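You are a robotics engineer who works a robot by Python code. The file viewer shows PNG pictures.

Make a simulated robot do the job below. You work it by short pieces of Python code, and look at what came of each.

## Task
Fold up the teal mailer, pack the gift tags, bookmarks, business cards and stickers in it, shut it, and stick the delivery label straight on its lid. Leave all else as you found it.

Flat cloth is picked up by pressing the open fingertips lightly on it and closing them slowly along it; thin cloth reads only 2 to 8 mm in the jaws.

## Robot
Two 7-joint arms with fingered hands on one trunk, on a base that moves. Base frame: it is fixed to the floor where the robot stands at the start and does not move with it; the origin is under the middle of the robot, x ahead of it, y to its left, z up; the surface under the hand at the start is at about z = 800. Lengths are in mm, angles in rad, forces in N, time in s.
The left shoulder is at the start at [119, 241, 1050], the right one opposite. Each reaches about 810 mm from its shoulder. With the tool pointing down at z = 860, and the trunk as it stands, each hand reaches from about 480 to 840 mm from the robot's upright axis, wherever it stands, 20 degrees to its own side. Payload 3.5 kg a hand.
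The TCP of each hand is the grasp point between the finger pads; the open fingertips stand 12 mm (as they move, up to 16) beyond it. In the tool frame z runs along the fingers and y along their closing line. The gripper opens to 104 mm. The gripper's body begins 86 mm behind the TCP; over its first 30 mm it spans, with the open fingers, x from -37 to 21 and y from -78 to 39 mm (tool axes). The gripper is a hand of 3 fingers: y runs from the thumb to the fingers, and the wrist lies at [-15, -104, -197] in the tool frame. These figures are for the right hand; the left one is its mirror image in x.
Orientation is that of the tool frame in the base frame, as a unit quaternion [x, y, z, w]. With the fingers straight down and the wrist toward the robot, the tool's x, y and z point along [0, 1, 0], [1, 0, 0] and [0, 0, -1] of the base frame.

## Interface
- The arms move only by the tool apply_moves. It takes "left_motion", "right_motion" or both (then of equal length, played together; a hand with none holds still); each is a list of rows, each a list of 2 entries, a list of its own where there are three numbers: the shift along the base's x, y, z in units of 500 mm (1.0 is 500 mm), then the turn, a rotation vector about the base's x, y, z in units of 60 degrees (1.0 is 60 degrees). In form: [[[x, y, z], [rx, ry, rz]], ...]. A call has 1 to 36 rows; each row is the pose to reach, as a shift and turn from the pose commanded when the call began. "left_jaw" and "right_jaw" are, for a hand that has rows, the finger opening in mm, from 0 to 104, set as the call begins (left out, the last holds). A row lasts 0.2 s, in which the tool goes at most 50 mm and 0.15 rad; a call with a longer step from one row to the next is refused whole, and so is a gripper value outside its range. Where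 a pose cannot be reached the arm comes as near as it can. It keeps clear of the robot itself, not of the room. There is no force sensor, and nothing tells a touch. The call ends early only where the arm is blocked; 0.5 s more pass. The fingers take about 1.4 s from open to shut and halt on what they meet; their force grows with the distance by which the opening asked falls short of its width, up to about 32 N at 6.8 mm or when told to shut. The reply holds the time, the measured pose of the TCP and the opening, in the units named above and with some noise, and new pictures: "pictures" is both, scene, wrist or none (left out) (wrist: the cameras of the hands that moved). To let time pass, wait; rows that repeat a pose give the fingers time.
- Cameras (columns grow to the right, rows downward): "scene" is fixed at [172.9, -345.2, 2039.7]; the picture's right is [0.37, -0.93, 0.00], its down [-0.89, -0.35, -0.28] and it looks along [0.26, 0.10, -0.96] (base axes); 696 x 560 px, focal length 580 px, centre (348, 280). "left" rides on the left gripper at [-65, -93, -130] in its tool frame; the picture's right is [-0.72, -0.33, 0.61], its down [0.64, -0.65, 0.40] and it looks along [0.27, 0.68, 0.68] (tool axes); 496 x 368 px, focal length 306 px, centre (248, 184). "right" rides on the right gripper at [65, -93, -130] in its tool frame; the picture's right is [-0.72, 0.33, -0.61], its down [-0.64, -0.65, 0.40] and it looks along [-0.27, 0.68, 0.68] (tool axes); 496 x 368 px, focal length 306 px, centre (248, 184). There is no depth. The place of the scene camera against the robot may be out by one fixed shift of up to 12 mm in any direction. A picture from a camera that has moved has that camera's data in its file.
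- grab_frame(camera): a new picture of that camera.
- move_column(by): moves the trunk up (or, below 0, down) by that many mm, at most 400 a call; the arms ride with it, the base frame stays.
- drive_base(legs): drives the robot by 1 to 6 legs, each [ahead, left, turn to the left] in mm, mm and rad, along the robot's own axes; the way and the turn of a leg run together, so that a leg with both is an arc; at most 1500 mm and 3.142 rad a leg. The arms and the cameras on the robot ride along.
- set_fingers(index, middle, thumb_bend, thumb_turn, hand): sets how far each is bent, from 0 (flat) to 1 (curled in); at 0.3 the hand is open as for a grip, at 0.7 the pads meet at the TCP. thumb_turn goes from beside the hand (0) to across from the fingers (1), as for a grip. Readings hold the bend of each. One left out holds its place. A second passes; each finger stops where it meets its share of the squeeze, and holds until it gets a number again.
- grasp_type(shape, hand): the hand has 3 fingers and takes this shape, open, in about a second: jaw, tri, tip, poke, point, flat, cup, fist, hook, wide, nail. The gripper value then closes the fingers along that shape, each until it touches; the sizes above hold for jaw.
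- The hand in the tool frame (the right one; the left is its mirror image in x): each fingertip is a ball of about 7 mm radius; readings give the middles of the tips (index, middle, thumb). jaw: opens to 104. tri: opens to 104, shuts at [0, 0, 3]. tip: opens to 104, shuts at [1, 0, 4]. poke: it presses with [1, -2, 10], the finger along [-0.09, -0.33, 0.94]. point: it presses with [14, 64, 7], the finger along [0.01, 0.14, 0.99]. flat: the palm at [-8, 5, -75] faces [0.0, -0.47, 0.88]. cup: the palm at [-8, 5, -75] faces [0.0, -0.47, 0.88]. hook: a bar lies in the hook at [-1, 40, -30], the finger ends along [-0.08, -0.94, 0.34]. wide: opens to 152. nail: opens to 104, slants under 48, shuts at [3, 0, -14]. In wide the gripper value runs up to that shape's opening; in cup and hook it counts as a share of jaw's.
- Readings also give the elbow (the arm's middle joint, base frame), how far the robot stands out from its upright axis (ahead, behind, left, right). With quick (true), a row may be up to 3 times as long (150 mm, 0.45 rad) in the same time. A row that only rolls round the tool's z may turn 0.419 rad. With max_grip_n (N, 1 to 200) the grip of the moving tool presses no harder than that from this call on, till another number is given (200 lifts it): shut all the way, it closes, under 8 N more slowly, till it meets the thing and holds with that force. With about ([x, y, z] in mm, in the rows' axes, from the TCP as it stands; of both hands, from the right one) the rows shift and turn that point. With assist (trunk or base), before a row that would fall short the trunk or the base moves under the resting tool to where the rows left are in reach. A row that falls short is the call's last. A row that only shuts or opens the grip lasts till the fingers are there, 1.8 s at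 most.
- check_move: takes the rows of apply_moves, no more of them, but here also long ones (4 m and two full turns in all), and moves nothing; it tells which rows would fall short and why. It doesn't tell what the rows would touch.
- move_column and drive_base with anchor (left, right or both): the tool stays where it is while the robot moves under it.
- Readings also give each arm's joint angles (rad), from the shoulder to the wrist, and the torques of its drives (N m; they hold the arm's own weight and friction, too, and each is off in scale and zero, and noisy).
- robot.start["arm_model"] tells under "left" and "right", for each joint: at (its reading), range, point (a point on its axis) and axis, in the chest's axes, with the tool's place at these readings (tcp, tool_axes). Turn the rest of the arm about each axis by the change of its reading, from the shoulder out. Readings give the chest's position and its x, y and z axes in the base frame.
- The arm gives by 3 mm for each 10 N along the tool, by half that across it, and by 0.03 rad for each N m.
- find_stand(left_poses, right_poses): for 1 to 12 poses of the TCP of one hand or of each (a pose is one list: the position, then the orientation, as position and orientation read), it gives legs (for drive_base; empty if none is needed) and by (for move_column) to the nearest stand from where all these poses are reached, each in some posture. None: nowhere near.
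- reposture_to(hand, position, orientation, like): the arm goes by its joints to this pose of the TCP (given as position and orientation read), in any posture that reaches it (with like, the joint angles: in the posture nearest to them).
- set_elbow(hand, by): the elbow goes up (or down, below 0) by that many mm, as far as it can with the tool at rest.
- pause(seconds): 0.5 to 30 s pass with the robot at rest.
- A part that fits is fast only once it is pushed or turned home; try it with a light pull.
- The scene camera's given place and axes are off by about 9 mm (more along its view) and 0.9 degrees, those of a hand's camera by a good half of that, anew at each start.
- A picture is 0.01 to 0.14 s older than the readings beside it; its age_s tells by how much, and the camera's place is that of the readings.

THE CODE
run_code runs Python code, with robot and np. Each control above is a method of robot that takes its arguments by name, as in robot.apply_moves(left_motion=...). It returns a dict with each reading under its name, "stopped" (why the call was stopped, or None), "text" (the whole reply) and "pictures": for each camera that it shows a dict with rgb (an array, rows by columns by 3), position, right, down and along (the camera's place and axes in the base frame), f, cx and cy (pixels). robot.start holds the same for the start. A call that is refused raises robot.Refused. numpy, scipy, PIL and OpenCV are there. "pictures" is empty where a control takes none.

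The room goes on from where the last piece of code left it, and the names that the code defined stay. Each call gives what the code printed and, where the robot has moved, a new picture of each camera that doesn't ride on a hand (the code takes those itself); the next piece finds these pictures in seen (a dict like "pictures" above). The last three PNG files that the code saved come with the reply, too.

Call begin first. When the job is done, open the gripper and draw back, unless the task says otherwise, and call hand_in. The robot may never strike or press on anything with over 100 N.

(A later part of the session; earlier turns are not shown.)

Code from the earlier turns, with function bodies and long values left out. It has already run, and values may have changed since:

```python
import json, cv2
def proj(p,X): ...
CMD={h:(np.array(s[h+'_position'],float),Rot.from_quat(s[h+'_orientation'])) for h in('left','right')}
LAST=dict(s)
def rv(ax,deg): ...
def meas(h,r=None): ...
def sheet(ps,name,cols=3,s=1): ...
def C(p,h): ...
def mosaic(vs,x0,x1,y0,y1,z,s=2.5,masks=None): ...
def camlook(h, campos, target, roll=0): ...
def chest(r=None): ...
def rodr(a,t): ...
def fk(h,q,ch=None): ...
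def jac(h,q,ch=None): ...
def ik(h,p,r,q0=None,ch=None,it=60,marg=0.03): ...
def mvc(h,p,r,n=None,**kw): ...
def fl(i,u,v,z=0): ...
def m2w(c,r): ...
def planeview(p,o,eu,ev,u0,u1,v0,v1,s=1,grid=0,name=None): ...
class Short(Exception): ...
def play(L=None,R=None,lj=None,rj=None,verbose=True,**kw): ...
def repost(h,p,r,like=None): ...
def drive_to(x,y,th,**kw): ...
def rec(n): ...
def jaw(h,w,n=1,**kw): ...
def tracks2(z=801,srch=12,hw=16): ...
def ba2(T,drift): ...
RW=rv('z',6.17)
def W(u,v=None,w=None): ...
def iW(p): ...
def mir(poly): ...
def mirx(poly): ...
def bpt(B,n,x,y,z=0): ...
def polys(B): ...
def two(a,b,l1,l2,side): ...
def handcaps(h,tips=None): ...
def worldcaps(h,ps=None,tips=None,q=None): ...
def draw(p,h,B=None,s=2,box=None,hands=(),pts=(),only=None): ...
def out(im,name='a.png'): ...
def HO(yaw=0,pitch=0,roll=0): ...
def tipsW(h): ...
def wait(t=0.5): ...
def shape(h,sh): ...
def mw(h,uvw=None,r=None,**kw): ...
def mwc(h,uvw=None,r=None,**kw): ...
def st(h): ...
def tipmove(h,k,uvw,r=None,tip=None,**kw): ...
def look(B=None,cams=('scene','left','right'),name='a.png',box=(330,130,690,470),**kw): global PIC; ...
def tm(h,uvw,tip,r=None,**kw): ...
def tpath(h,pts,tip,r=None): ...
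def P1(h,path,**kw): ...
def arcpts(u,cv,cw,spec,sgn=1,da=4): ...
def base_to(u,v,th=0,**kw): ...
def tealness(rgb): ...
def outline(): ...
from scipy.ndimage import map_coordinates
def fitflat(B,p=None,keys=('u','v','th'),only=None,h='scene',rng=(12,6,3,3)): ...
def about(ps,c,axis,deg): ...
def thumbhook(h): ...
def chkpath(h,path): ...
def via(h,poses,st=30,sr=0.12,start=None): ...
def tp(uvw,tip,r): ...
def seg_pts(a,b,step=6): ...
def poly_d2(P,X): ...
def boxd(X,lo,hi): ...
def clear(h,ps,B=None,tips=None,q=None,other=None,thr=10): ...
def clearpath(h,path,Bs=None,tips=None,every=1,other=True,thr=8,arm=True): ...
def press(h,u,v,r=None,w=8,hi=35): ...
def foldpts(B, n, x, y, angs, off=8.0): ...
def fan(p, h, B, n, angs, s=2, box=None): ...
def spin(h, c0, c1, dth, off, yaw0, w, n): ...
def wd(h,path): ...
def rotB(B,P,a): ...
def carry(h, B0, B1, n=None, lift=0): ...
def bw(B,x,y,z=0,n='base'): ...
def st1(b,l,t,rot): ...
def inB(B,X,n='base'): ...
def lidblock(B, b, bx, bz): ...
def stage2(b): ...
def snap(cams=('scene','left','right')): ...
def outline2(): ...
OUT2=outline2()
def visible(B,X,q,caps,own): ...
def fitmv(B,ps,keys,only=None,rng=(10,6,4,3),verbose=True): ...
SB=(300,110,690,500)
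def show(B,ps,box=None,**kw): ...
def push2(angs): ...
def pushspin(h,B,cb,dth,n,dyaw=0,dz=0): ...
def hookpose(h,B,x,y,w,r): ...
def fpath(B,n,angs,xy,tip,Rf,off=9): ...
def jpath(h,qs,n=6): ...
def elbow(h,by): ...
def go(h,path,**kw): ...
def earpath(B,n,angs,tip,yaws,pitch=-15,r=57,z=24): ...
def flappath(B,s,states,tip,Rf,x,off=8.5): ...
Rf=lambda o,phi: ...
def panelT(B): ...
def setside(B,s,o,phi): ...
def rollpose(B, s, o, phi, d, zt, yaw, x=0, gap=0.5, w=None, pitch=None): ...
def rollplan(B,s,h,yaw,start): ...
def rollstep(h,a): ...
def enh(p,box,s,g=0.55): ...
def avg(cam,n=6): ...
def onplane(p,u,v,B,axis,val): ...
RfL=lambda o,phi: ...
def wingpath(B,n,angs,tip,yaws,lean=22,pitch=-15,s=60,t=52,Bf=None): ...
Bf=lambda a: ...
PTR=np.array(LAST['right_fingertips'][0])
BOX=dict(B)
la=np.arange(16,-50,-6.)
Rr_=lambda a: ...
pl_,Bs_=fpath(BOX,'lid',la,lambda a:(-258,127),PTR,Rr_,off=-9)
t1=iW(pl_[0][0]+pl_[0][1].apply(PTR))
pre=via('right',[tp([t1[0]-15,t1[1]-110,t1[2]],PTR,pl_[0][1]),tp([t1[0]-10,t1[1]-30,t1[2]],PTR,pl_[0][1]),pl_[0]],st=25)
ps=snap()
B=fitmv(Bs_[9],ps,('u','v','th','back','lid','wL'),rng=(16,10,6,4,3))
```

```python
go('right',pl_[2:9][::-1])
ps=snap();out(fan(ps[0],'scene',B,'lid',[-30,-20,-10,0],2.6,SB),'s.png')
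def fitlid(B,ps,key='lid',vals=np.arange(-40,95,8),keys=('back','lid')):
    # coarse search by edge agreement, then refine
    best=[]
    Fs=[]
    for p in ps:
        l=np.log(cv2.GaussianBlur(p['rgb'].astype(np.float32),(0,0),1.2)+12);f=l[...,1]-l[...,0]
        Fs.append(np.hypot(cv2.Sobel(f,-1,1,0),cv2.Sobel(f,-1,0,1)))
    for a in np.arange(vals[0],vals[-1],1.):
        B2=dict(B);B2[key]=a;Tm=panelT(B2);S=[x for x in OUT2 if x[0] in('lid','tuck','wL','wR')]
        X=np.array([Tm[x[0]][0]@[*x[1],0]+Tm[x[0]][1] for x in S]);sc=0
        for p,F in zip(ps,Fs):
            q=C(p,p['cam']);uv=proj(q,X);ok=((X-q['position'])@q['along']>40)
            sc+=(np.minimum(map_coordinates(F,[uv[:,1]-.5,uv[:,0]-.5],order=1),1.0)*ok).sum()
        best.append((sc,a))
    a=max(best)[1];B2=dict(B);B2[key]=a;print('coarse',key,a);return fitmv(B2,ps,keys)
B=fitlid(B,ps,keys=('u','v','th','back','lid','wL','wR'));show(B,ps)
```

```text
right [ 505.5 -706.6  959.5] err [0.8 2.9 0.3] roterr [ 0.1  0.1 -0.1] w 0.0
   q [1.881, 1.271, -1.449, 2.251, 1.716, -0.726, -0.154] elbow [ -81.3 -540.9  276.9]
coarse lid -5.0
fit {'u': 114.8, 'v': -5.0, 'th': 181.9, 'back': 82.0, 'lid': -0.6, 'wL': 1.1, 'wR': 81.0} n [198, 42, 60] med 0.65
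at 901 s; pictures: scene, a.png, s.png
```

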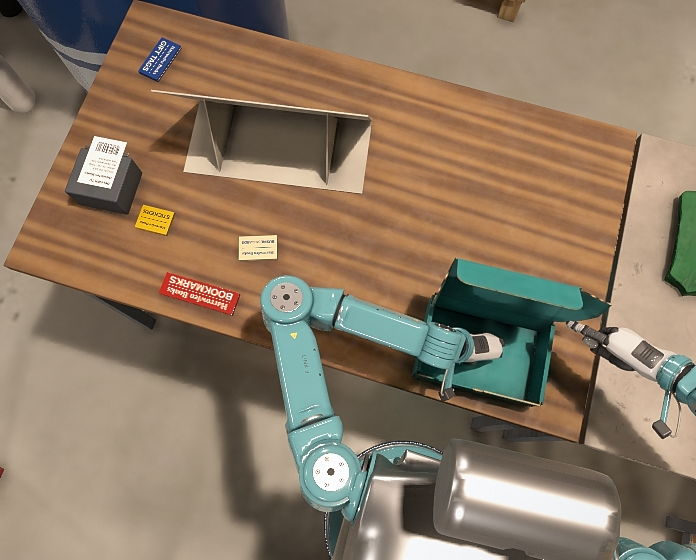

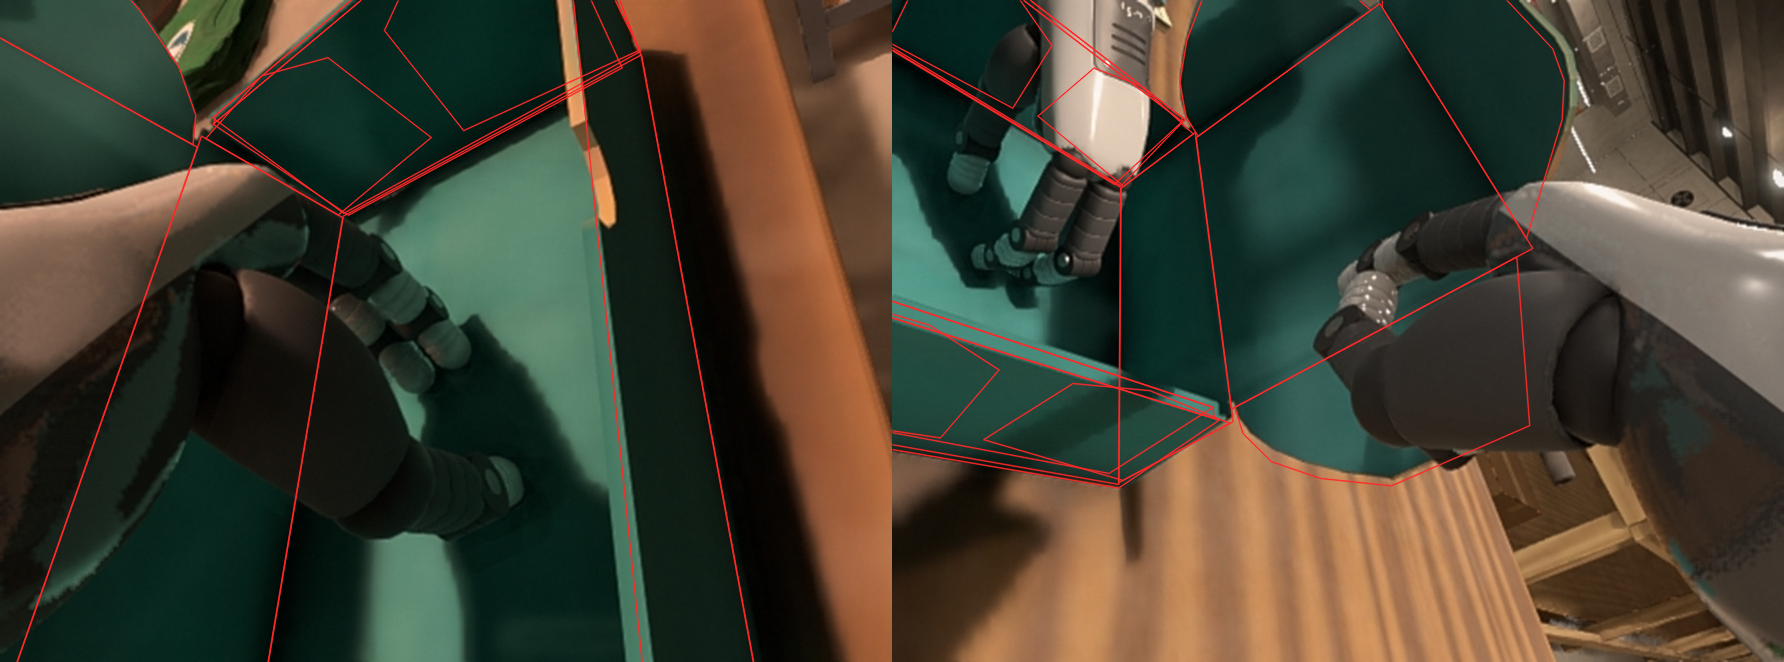

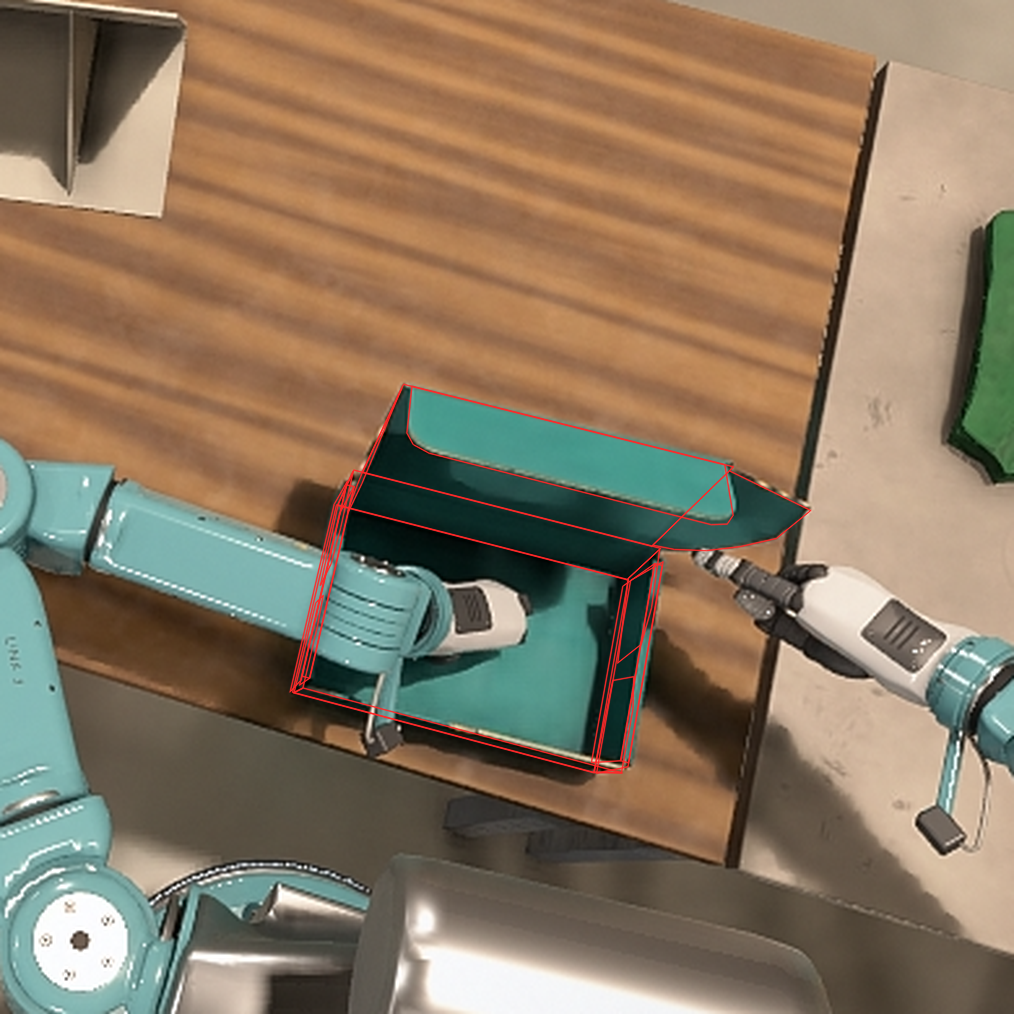

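```python
BOX=dict(B,back=83,u=116)
la=np.arange(2,-49,-5.)
pl_,Bs_=fpath(BOX,'lid',la,lambda a:(-258,125),PTR,Rr_,off=-9)
clearpath('right',pl_,Bs_);print(wd('right',pl_))
go('right',via('right',[pl_[0]],st=15)+pl_[1:])
ps=snap();B=fitlid(Bs_[-1],ps,vals=(-60,0),keys=('u','v','th','back','lid','wL'))
go('right',pl_[:-1][::-1])
ps=snap();B=fitlid(B,ps,vals=(-40,10),keys=('u','v','th','back','lid','wL','wR'));show(B,ps)
```

```text
right clear: {'f0tip-wL': (0.1, 0), 'f1-wL': (4.3, 0), 'f0tip-lid': (4.4, 0), 'f1tip-wL': (5.8, 0)}
(331, 419)
right [ 607.5 -693.5  928.6] err [-0.7  0.   2.1] roterr [-0.1 -0.1  0.1] w 95.9
   q [1.798, 0.972, -1.45, 1.74, 1.918, -0.815, -0.449] elbow [  -7.3 -495.8  264.1]
coarse lid -47.0
fit {'u': 119.2, 'v': -3.7, 'th': 182.4, 'back': 86.1, 'lid': -49.6, 'wL': 1.7} n [194, 44, 73] med 0.69
right [ 533.6 -703.6  962.2] err [-0.2  0.6  1.7] roterr [-0.  0. -0.] w 95.9
   q [1.895, 1.196, -1.464, 2.131, 1.768, -0.74, -0.223] elbow [ -65.  -534.3  280.1]
coarse lid -26.0
fit {'u': 119.3, 'v': -4.5, 'th': 182.5, 'back': 84.4, 'lid': -24.1, 'wL': 5.2, 'wR': 78.8} n [194, 35, 88] med 0.61
at 907 s; pictures: scene, a.png, s.png
```

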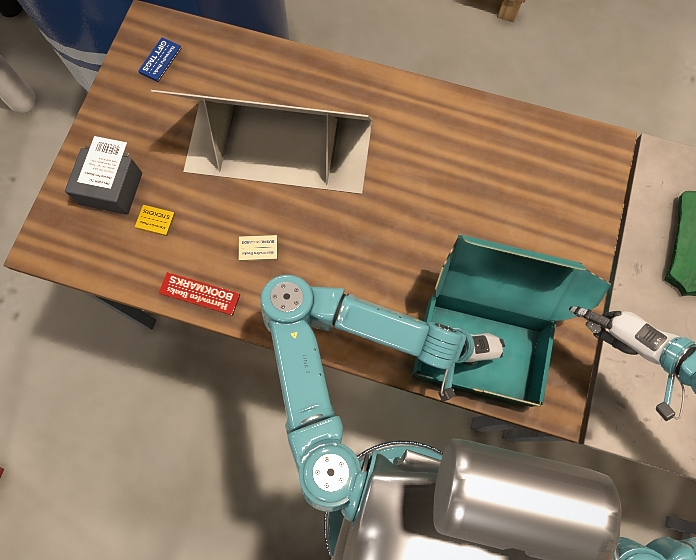

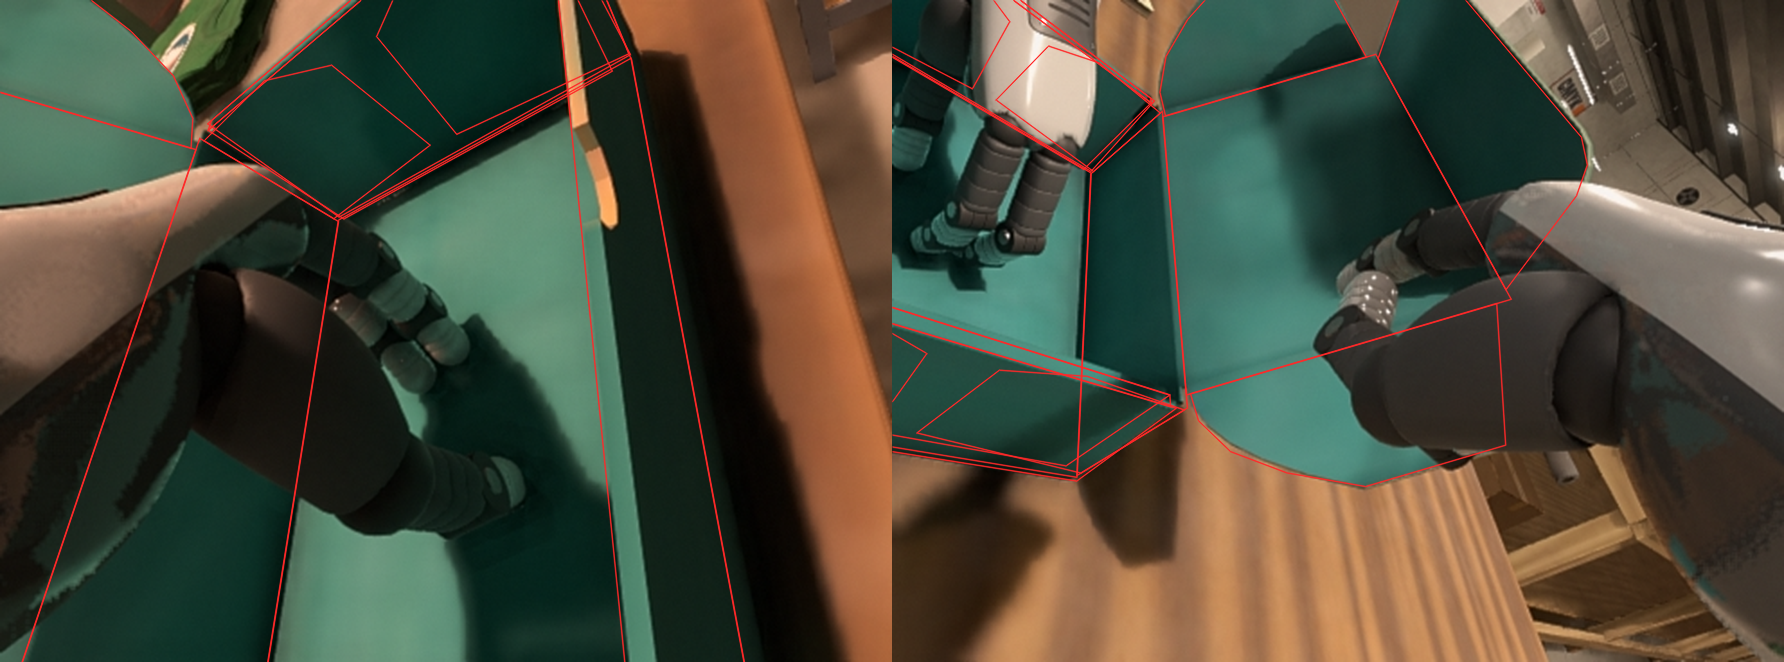

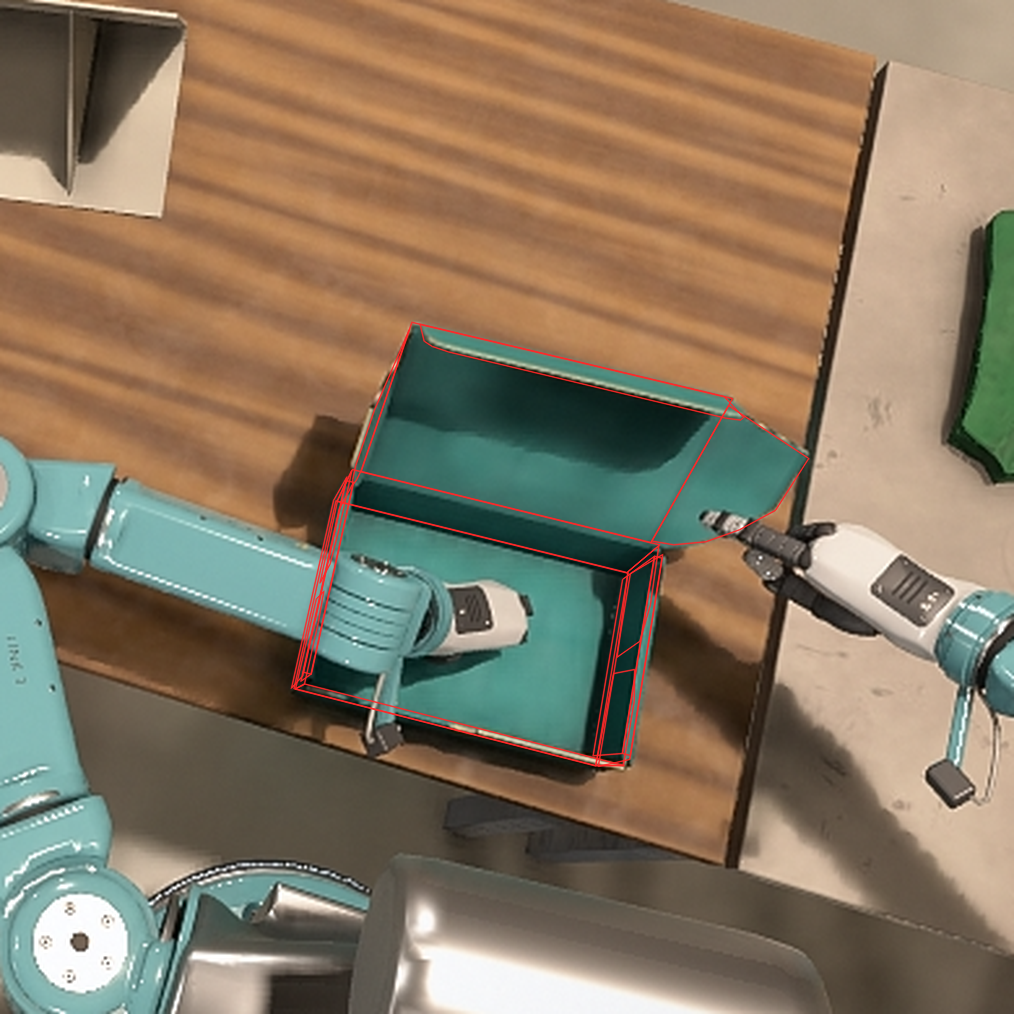

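```python
BOX=dict(B,u=117,wL=2,wR=81)
press('left',104,5,HO(-60,0),w=4)
def wp(B,n,a,lid,back,lean,yaw,s=32,t=40,tip=None):
    sy=1 if n[1]=='L' else -1;B2=dict(B,lid=lid,back=back);B2[n]=a
    r_=RW*rv('y',lean+1e-9)*RW.inv()*HO(yaw,-15)
    return (bpt(B2,n,-(158+s),sy*(116+t),-9)-r_.apply(tip),r_),B2
L0=BOX['lid']
ST=[(-22,L0,84,24,92),(-10,L0,84,24,92),(2,L0,85,22,92),(8,L0+4,88,19,91),(14,L0+9,90,16,90),(22,L0+14,90.5,14,89),(30,L0+16,90.5,13,88),(38,L0+15,90.5,13,87),(46,L0+14,90.5,13,86)]
X=[wp(BOX,'wL',*x,tip=PTR) for x in ST];pW=[x[0] for x in X];BsW=[x[1] for x in X]
p0=pW[0];t0=iW(p0[0]+p0[1].apply(PTR));print(t0)
c=iW(CMD['right'][0]+CMD['right'][1].apply(PTR))
preW=via('right',[tp([c[0]-5,c[1]-95,c[2]-20],PTR,HO(78,-15)),tp([t0[0]+3,t0[1]-65,t0[2]],PTR,p0[1]),tp([t0[0]+5,t0[1]-25,t0[2]],PTR,p0[1]),p0])
clearpath('right',preW,BOX);clearpath('right',pW,BsW);print(wd('right',preW+pW),chkpath('right',preW+pW))
```

```text
left W [103.7   2.5  13.3] err [-0.3 -2.5  9.3] tips [[112.0, -24.2, 9.5], [126.1, -15.5, 9.4], [89.1, 26.9, 10.5]] w 40.3
[ 248.6 -148.6   94.1]
right clear: {}
right clear: {'f0-wL': (-9.6, 0), 'f0tip-wL': (-6.1, 0)}
(355, 572) True
at 910 s; pictures: scene
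```

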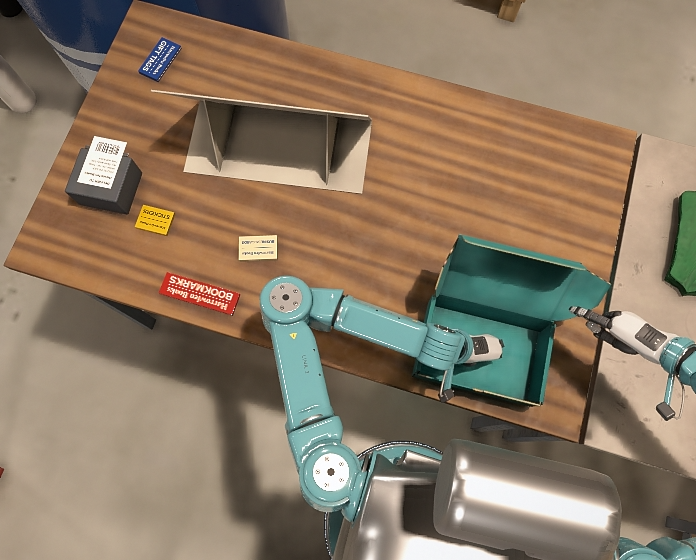

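```python
go('right',preW);go('right',pW[1:])
ps=snap();B=fitlid(BsW[-1],ps,vals=(-25,20),keys=('u','v','th','back','lid','wL'));show(B,ps);st('right');print(inB(B,W(tipsW('right')[0]),'wL'))
```

```text
right [ 595.9 -717.7  873.1] err [-0.5  1.6  0.3] roterr [-0.   0.  -0.1] w 95.9
   q [1.688, 0.578, -1.463, 0.852, 2.445, -1.597, -1.145] elbow [  66.3 -404.5  233. ]
right [ 535.6 -730.5  895.1] err [ 2.4  0.2 -0.8] roterr [-0.2 -0.1 -0.6] w 95.9
   q [1.721, 0.99, -1.454, 1.6, 2.346, -1.196, -0.937] elbow [ -12.2 -499.9  250.1]
coarse lid -11.0
fit {'u': 115.7, 'v': -5.1, 'th': 182.0, 'back': 88.2, 'lid': -6.6, 'wL': 41.4} n [186, 40, 166] med 0.78
right W [ 195.  -213.1   95.1] err [ 2.4 -0.1 -0.8] tips [[190.4, -152.2, 112.2], [215.3, -235.3, 146.2], [187.7, -187.9, 130.7]] w 95.9
[-189.3  153.6   -8.2]
at 915 s; pictures: scene, a.png, s.png
```

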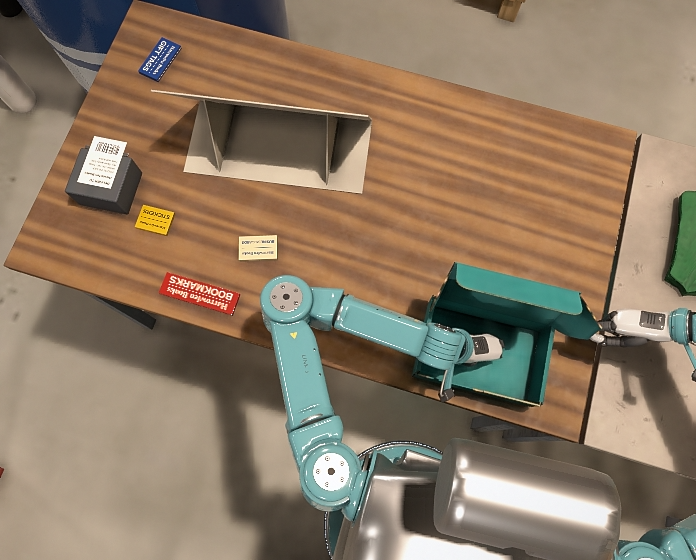

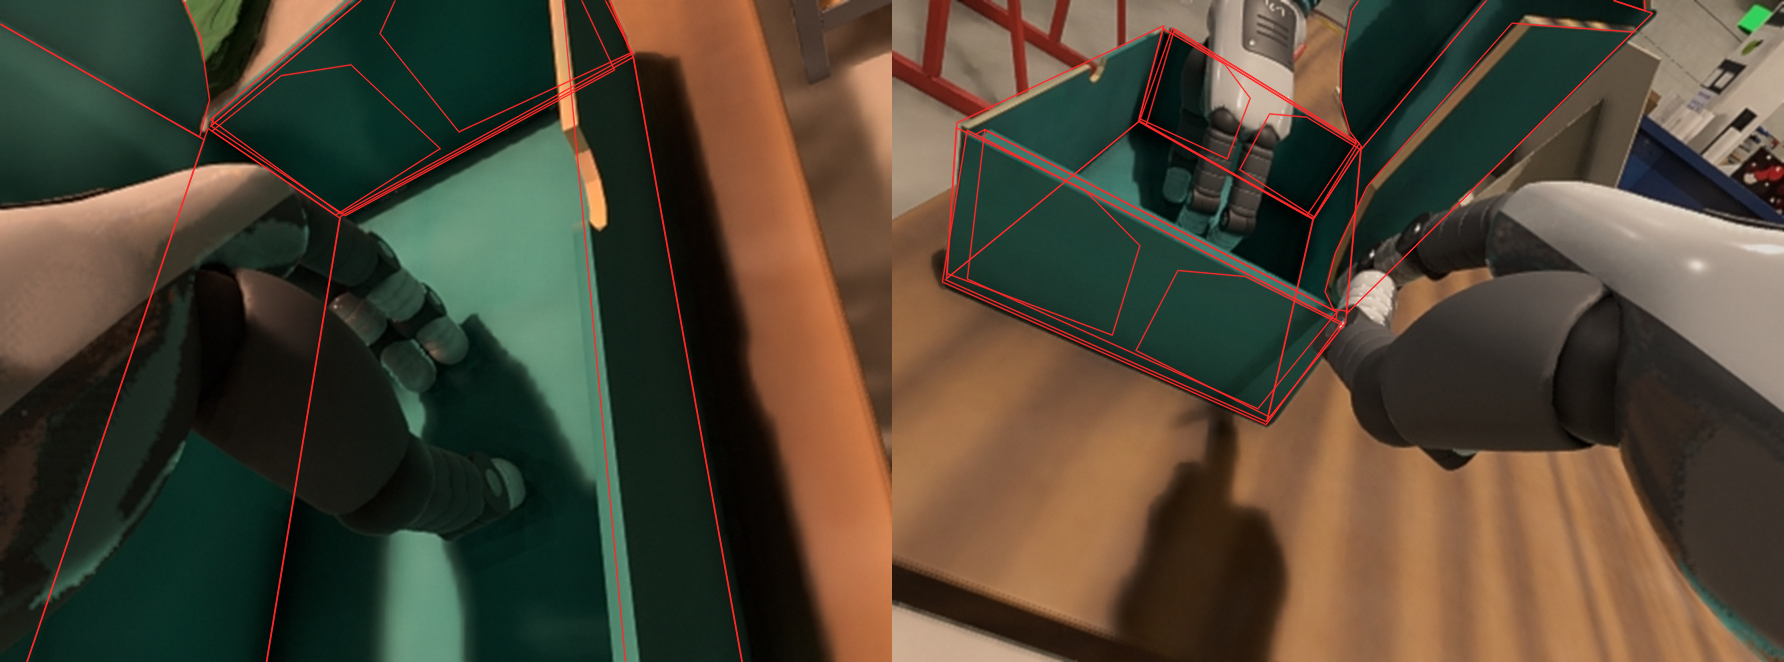

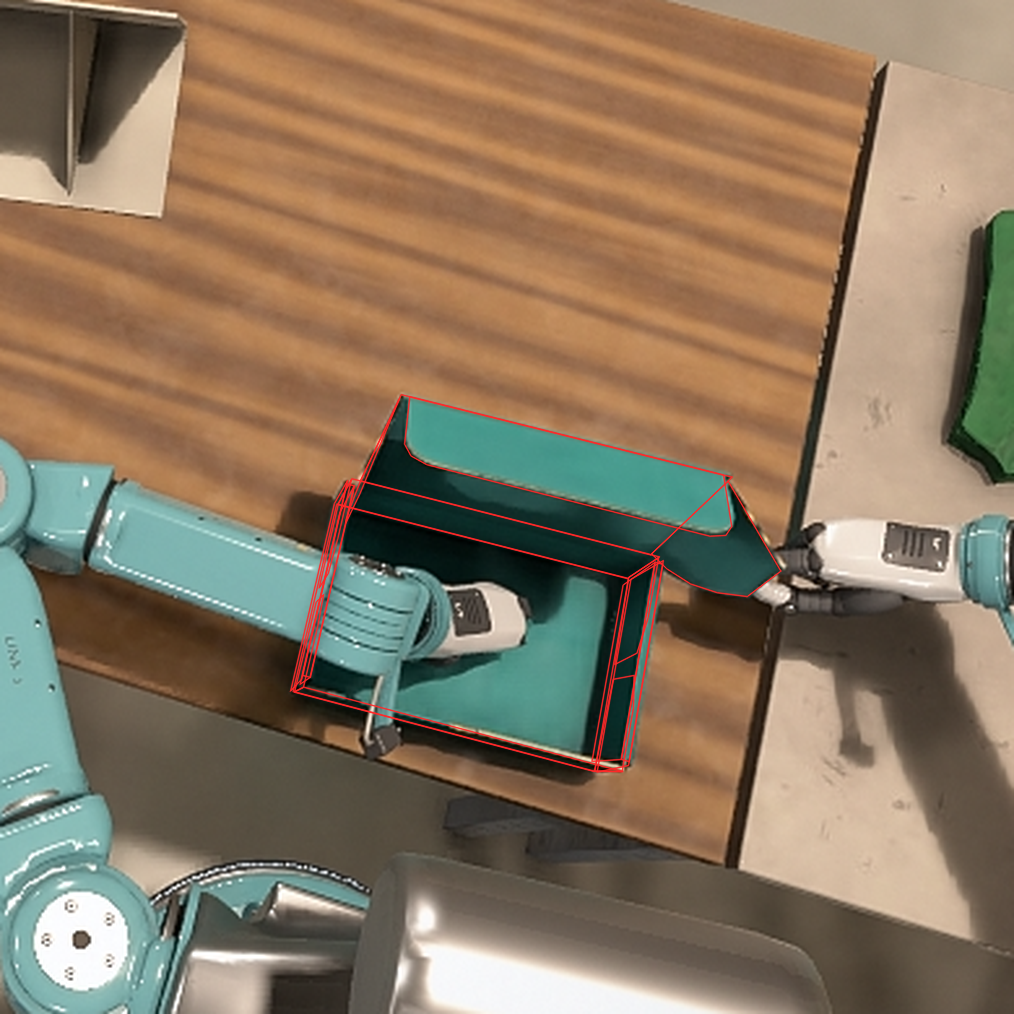

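```python
Bb=dict(BOX,u=116,v=-5,th=182.2)
ST=[(a,L0+d,89,13,y) for a,d,y in((50,17,86),(58,16,85),(66,14,84),(74,12,83),(82,10,82),(90,8,81),(98,6,80),(106,4,79),(114,2,78),(121,0,78))]
X=[wp(Bb,'wL',*x,tip=PTR) for x in ST];pW2=[x[0] for x in X];BsW2=[x[1] for x in X]
clearpath('right',pW2,BsW2)
go('right',pW2[:6])
ps=snap();B=fitlid(BsW2[5],ps,vals=(-25,20),keys=('u','v','th','back','lid','wL'));show(B,ps);st('right');print(inB(B,W(tipsW('right')[0]),'wL'))
```

```text
right clear: {'f0tip-wL': (0.9, 9)}
right [ 512.9 -708.9  903.7] err [-0.1  0.5 -0.4] roterr [-0.2 -0.2 -0. ] w 95.9
   q [1.745, 1.033, -1.461, 1.78, 2.265, -1.066, -0.75] elbow [ -21.1 -509.7  253.9]
coarse lid -12.0
fit {'u': 114.9, 'v': -5.3, 'th': 182.0, 'back': 88.9, 'lid': -12.4, 'wL': 91.5} n [183, 44, 151] med 0.97
right W [ 174.8 -189.2  103.7] err [-0.   0.5 -0.4] tips [[173.1, -128.4, 120.2], [193.3, -211.8, 155.3], [169.3, -162.8, 138.8]] w 95.9
[-191.8  153.3  -10.1]
at 917 s; pictures: scene, a.png, s.png
```

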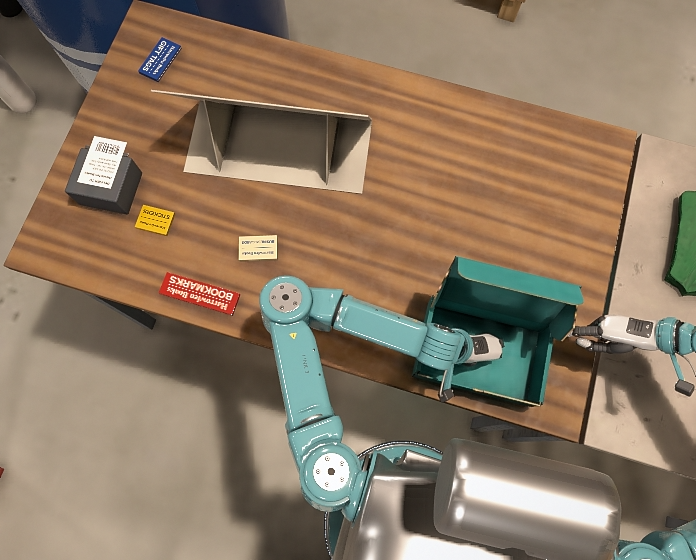

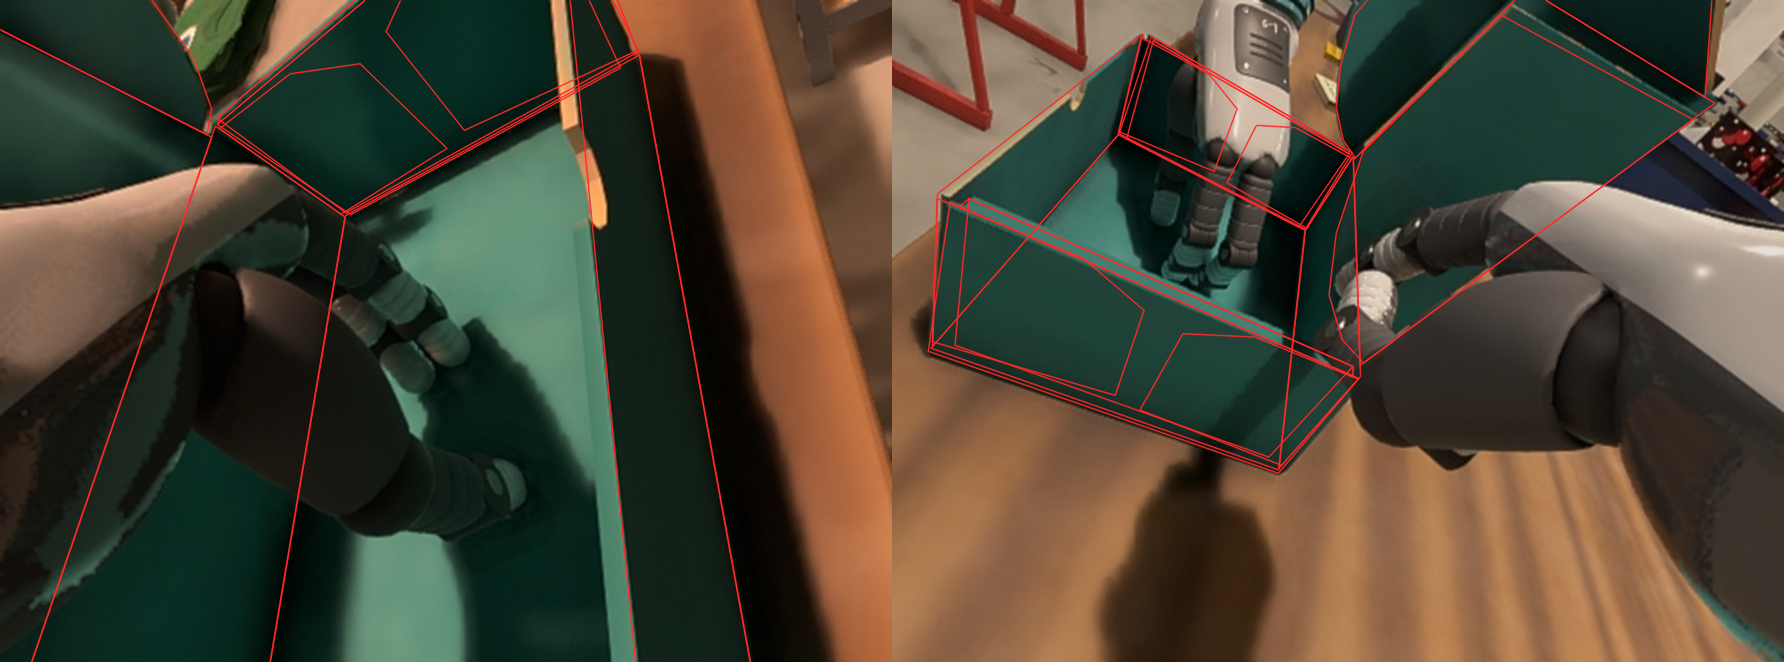

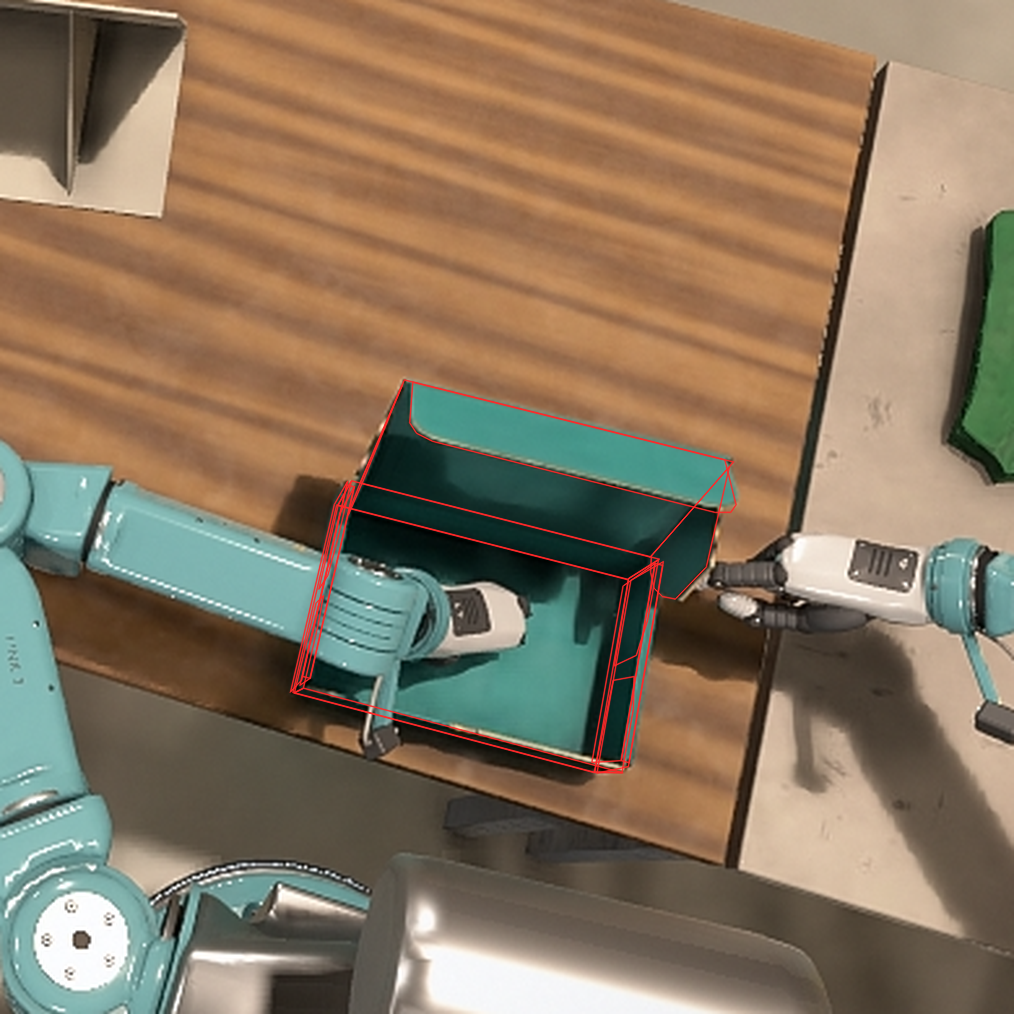

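```python
go('right',pW2[6:])
ps=snap();B=fitlid(BsW2[-1],ps,vals=(-35,10),keys=('u','v','th','back','lid','wL'))
sheet([draw(p,p['cam'],B,1.8) for p in ps[1:]],'b.png',2)
go('right',pW2[3:-1][::-1])
c=iW(CMD['right'][0]+CMD['right'][1].apply(PTR))
go('right',via('right',[tp([c[0]-10,c[1]-50,c[2]+10],PTR,CMD['right'][1]),tp([c[0]-70,c[1]-70,c[2]+40],PTR,HO(75,-12))],st=20))
ps=snap();B=fitlid(dict(B,wL=84),ps,vals=(-35,10),keys=('u','v','th','back','lid','wL','wR','tuck'));show(B,ps)
```

```text
right [ 512.4 -688.4  908. ] err [-1.3 -1.2  0. ] roterr [-0.1 -0.2  0.2] w 0.0
   q [1.77, 1.002, -1.471, 1.822, 2.204, -1.004, -0.625] elbow [ -11.2 -500.5  257.9]
coarse lid -19.0
fit {'u': 115.5, 'v': -5.4, 'th': 182.1, 'back': 89.7, 'lid': -20.2, 'wL': 124.3} n [176, 44, 127] med 0.88
right [ 517.  -718.1  901.8] err [-0.6  1.3  1.2] roterr [ 0.  -0.1 -0.1] w 95.9
   q [1.723, 1.028, -1.452, 1.726, 2.3, -1.114, -0.826] elbow [ -21.9 -507.2  252.5]
right [ 451.1 -799.4  945.4] err [ 0.5 -1.3  0.6] roterr [ 0.1 -0.1 -0.1] w 95.9
   q [1.754, 1.503, -1.319, 2.166, 2.215, -1.047, -0.754] elbow [-150.9 -561.3  271.7]
coarse lid -21.0
fit {'u': 116.1, 'v': -4.2, 'th': 182.2, 'back': 87.9, 'lid': -18.3, 'wL': 83.2, 'wR': 84.7, 'tuck': 61.6} n [189, 44, 164] med 0.65
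at 923 s; pictures: scene, b.png, a.png, s.png
```

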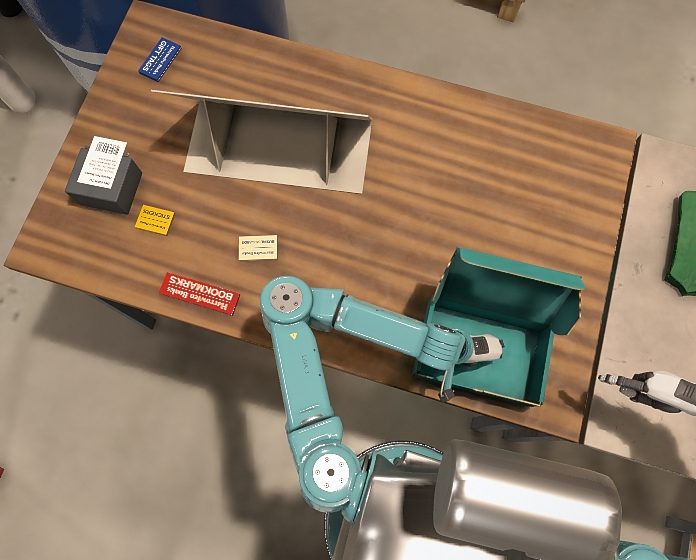

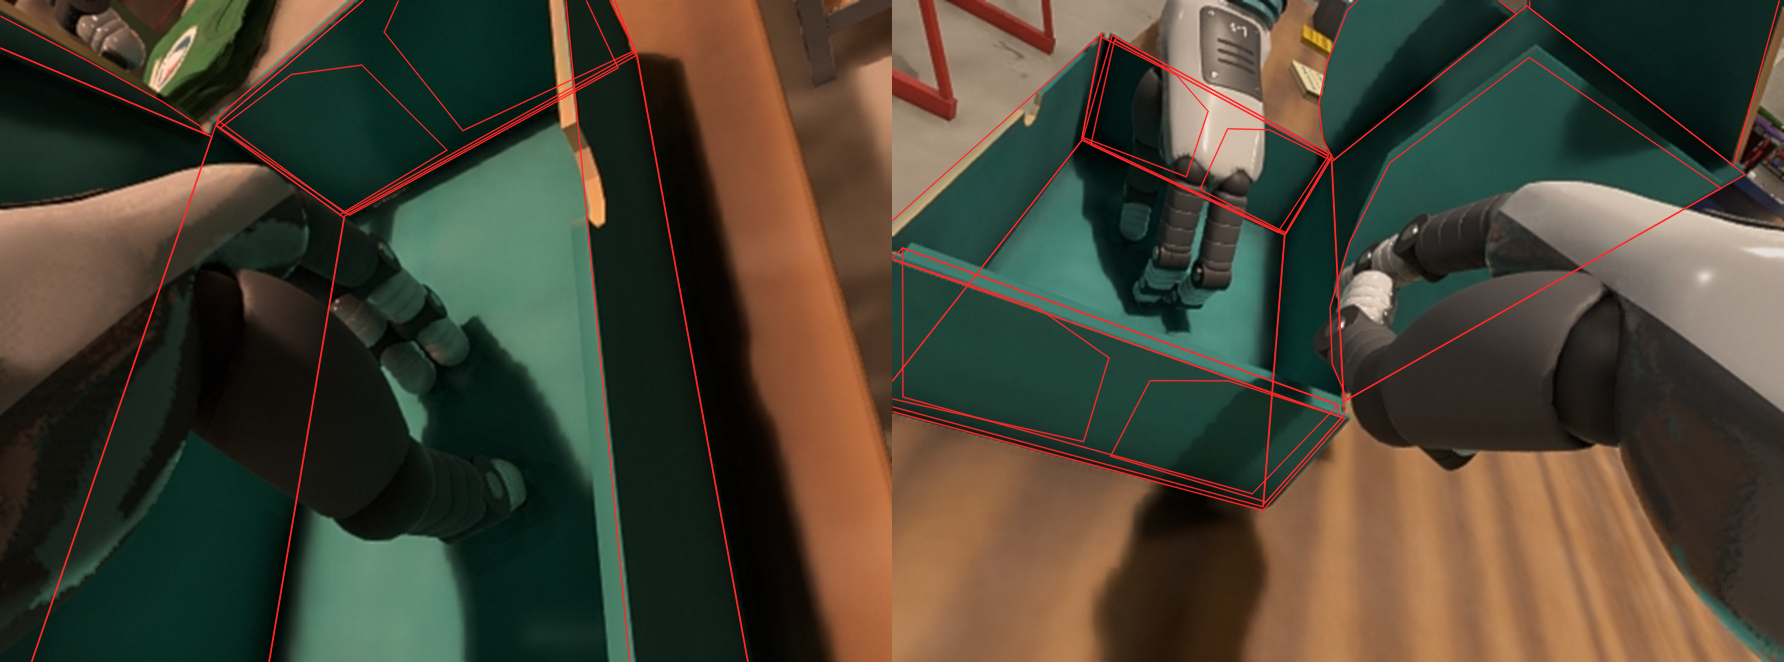

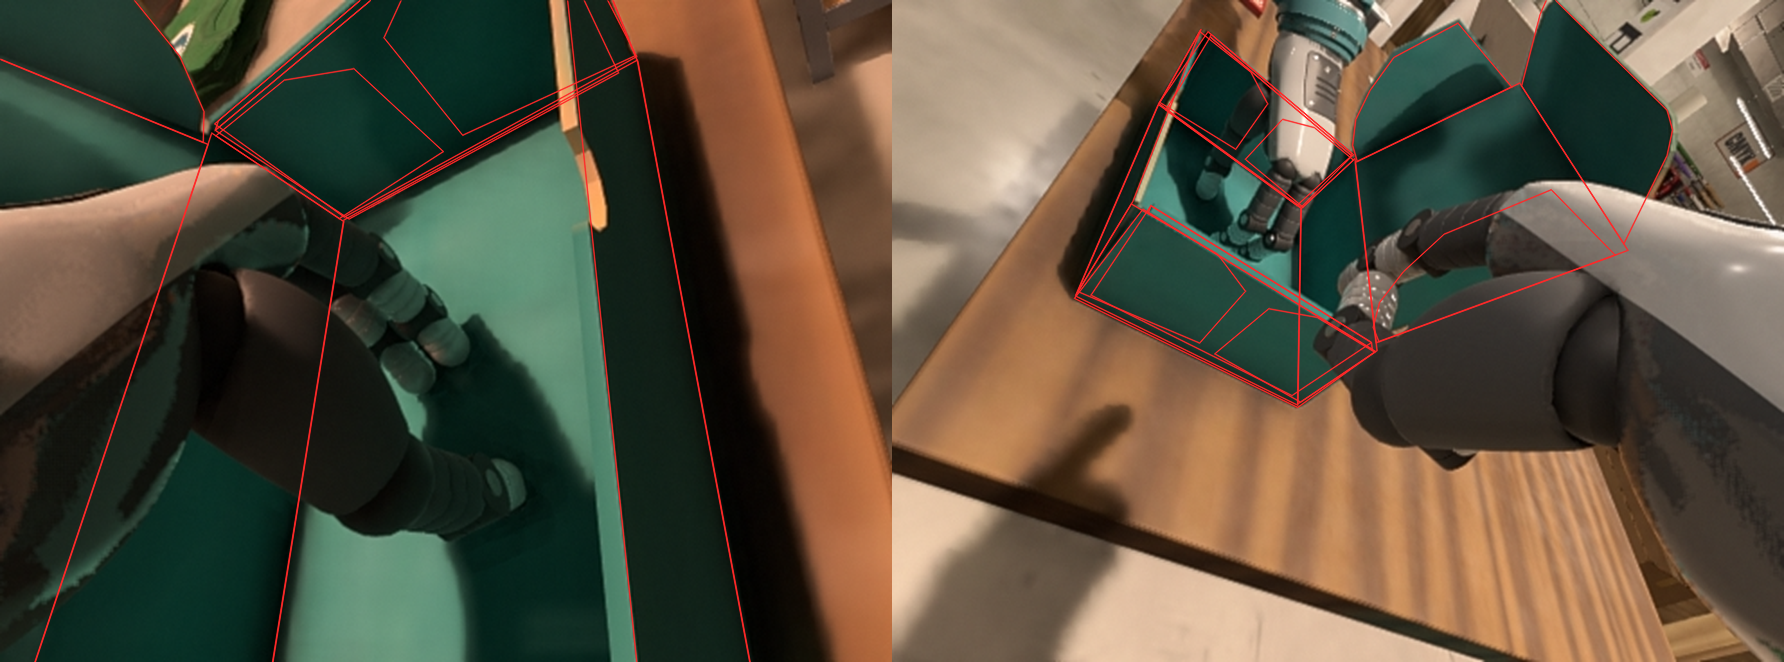

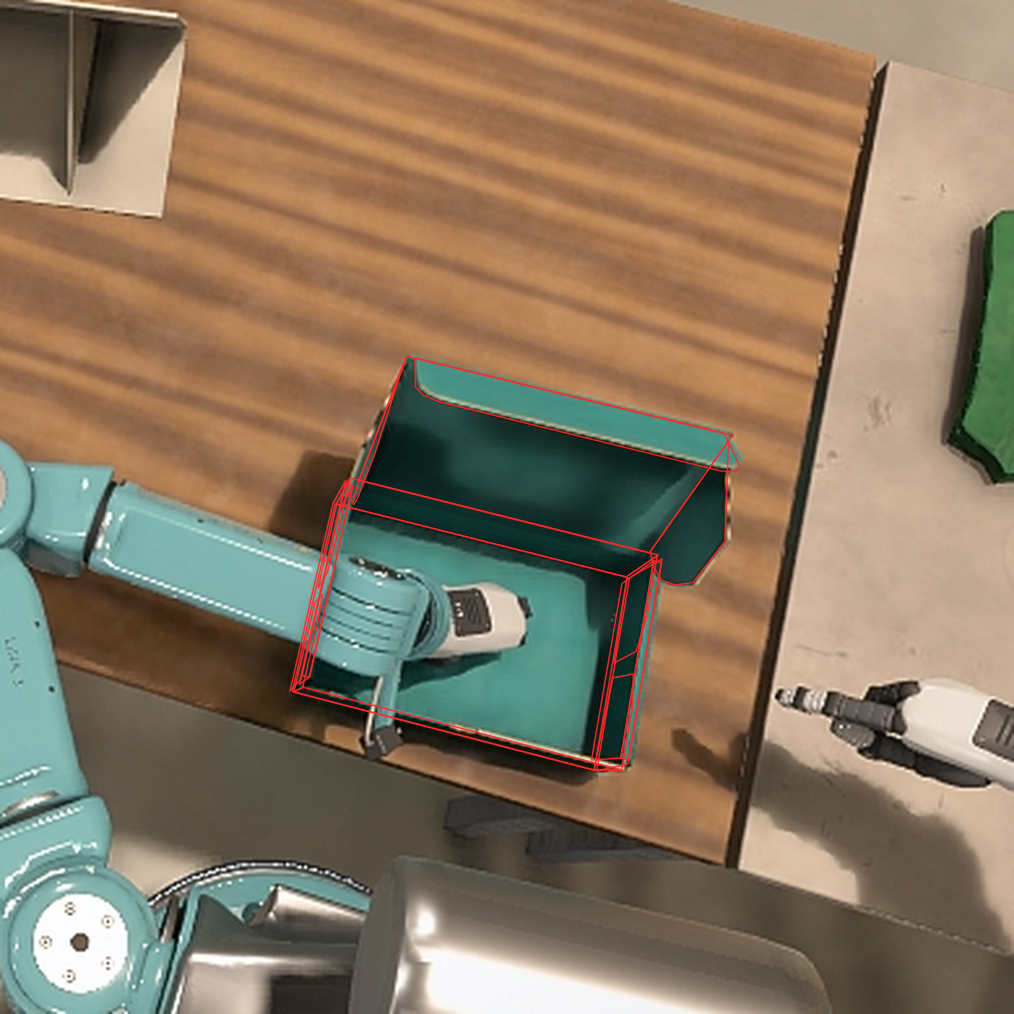

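```python
BOX=dict(B,front=87)
pl=via('left',[(W(104,5,40),HO(-60,0)),(W(95,15,125),HO(-60,0)),(W(70,230,170),HO(-55,-8))],st=25)
clearpath('left',pl[1:],BOX);go('left',pl)
shape('right','jaw');jaw('right',60)
p=avg('scene',6);q=C(p,'scene')
def orthoW(p,cam,u0,u1,v0,v1,w=0,s=2,grid=50):
    q=C(p,cam);us=np.arange(u1,u0,-1/s);vs=np.arange(v1,v0,-1/s);U,V=np.meshgrid(us,vs,indexing='ij')
    X=W(0,0,0)+RW.apply(np.stack([U.ravel(),V.ravel(),np.full(U.size,w)],1));uv=proj(q,X).reshape(*U.shape,2)
    im=cv2.remap(p['rgb'],(uv[...,0]-.5).astype(np.float32),(uv[...,1]-.5).astype(np.float32),cv2.INTER_CUBIC)
    if grid:
        for u in np.arange(np.ceil(u0/grid)*grid,u1,grid):
            y=int((u1-u)*s);im[y,::4]=(255,255,0);cv2.putText(im,str(int(u)),(2,y-2),0,0.4,(255,255,0),1)
        for v in np.arange(np.ceil(v0/grid)*grid,v1,grid):
            x=min(int((v1-v)*s),im.shape[1]-1);im[::4,x]=(255,255,0);cv2.putText(im,str(int(v)),(x+2,12),0,0.4,(255,255,0),1)
    return im
out(orthoW(p,'scene',-50,780,380,1100,10,1.5),'a.png')
print(iW([0,0,800]),LAST['chest position'] if 'chest position' in LAST else [k for k in LAST if 'chest' in k], LAST.get('trunk travel'),[k for k in LAST if not k.startswith(('left','right'))])
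```

```text
left clear: {}
left [ 363.4 -302.   969.3] err [-0.3  1.4 -0.7] roterr [-0.2 -0.  -0.2] w 40.4
   q [1.803, 1.677, -1.176, 2.436, 1.995, -1.023, -0.188] elbow [-199.6  518.7  277.3]
Traceback (most recent call last):
  File "code164", line 17, in <module>
    out(orthoW(p,'scene',-50,780,380,1100,10,1.5),'a.png')
        ~~~~~~^^^^^^^^^^^^^^^^^^^^^^^^^^^^^^^^^^^
  File "code164", line 13, in orthoW
    y=int((u1-u)*s);im[y,::4]=(255,255,0);cv2.putText(im,str(int(u)),(2,y-2),0,0.4,(255,255,0),1)
                    ~~^^^^^^^
IndexError: index 1245 is out of bounds for axis 0 with size 1245
at 929 s; pictures: scene
```

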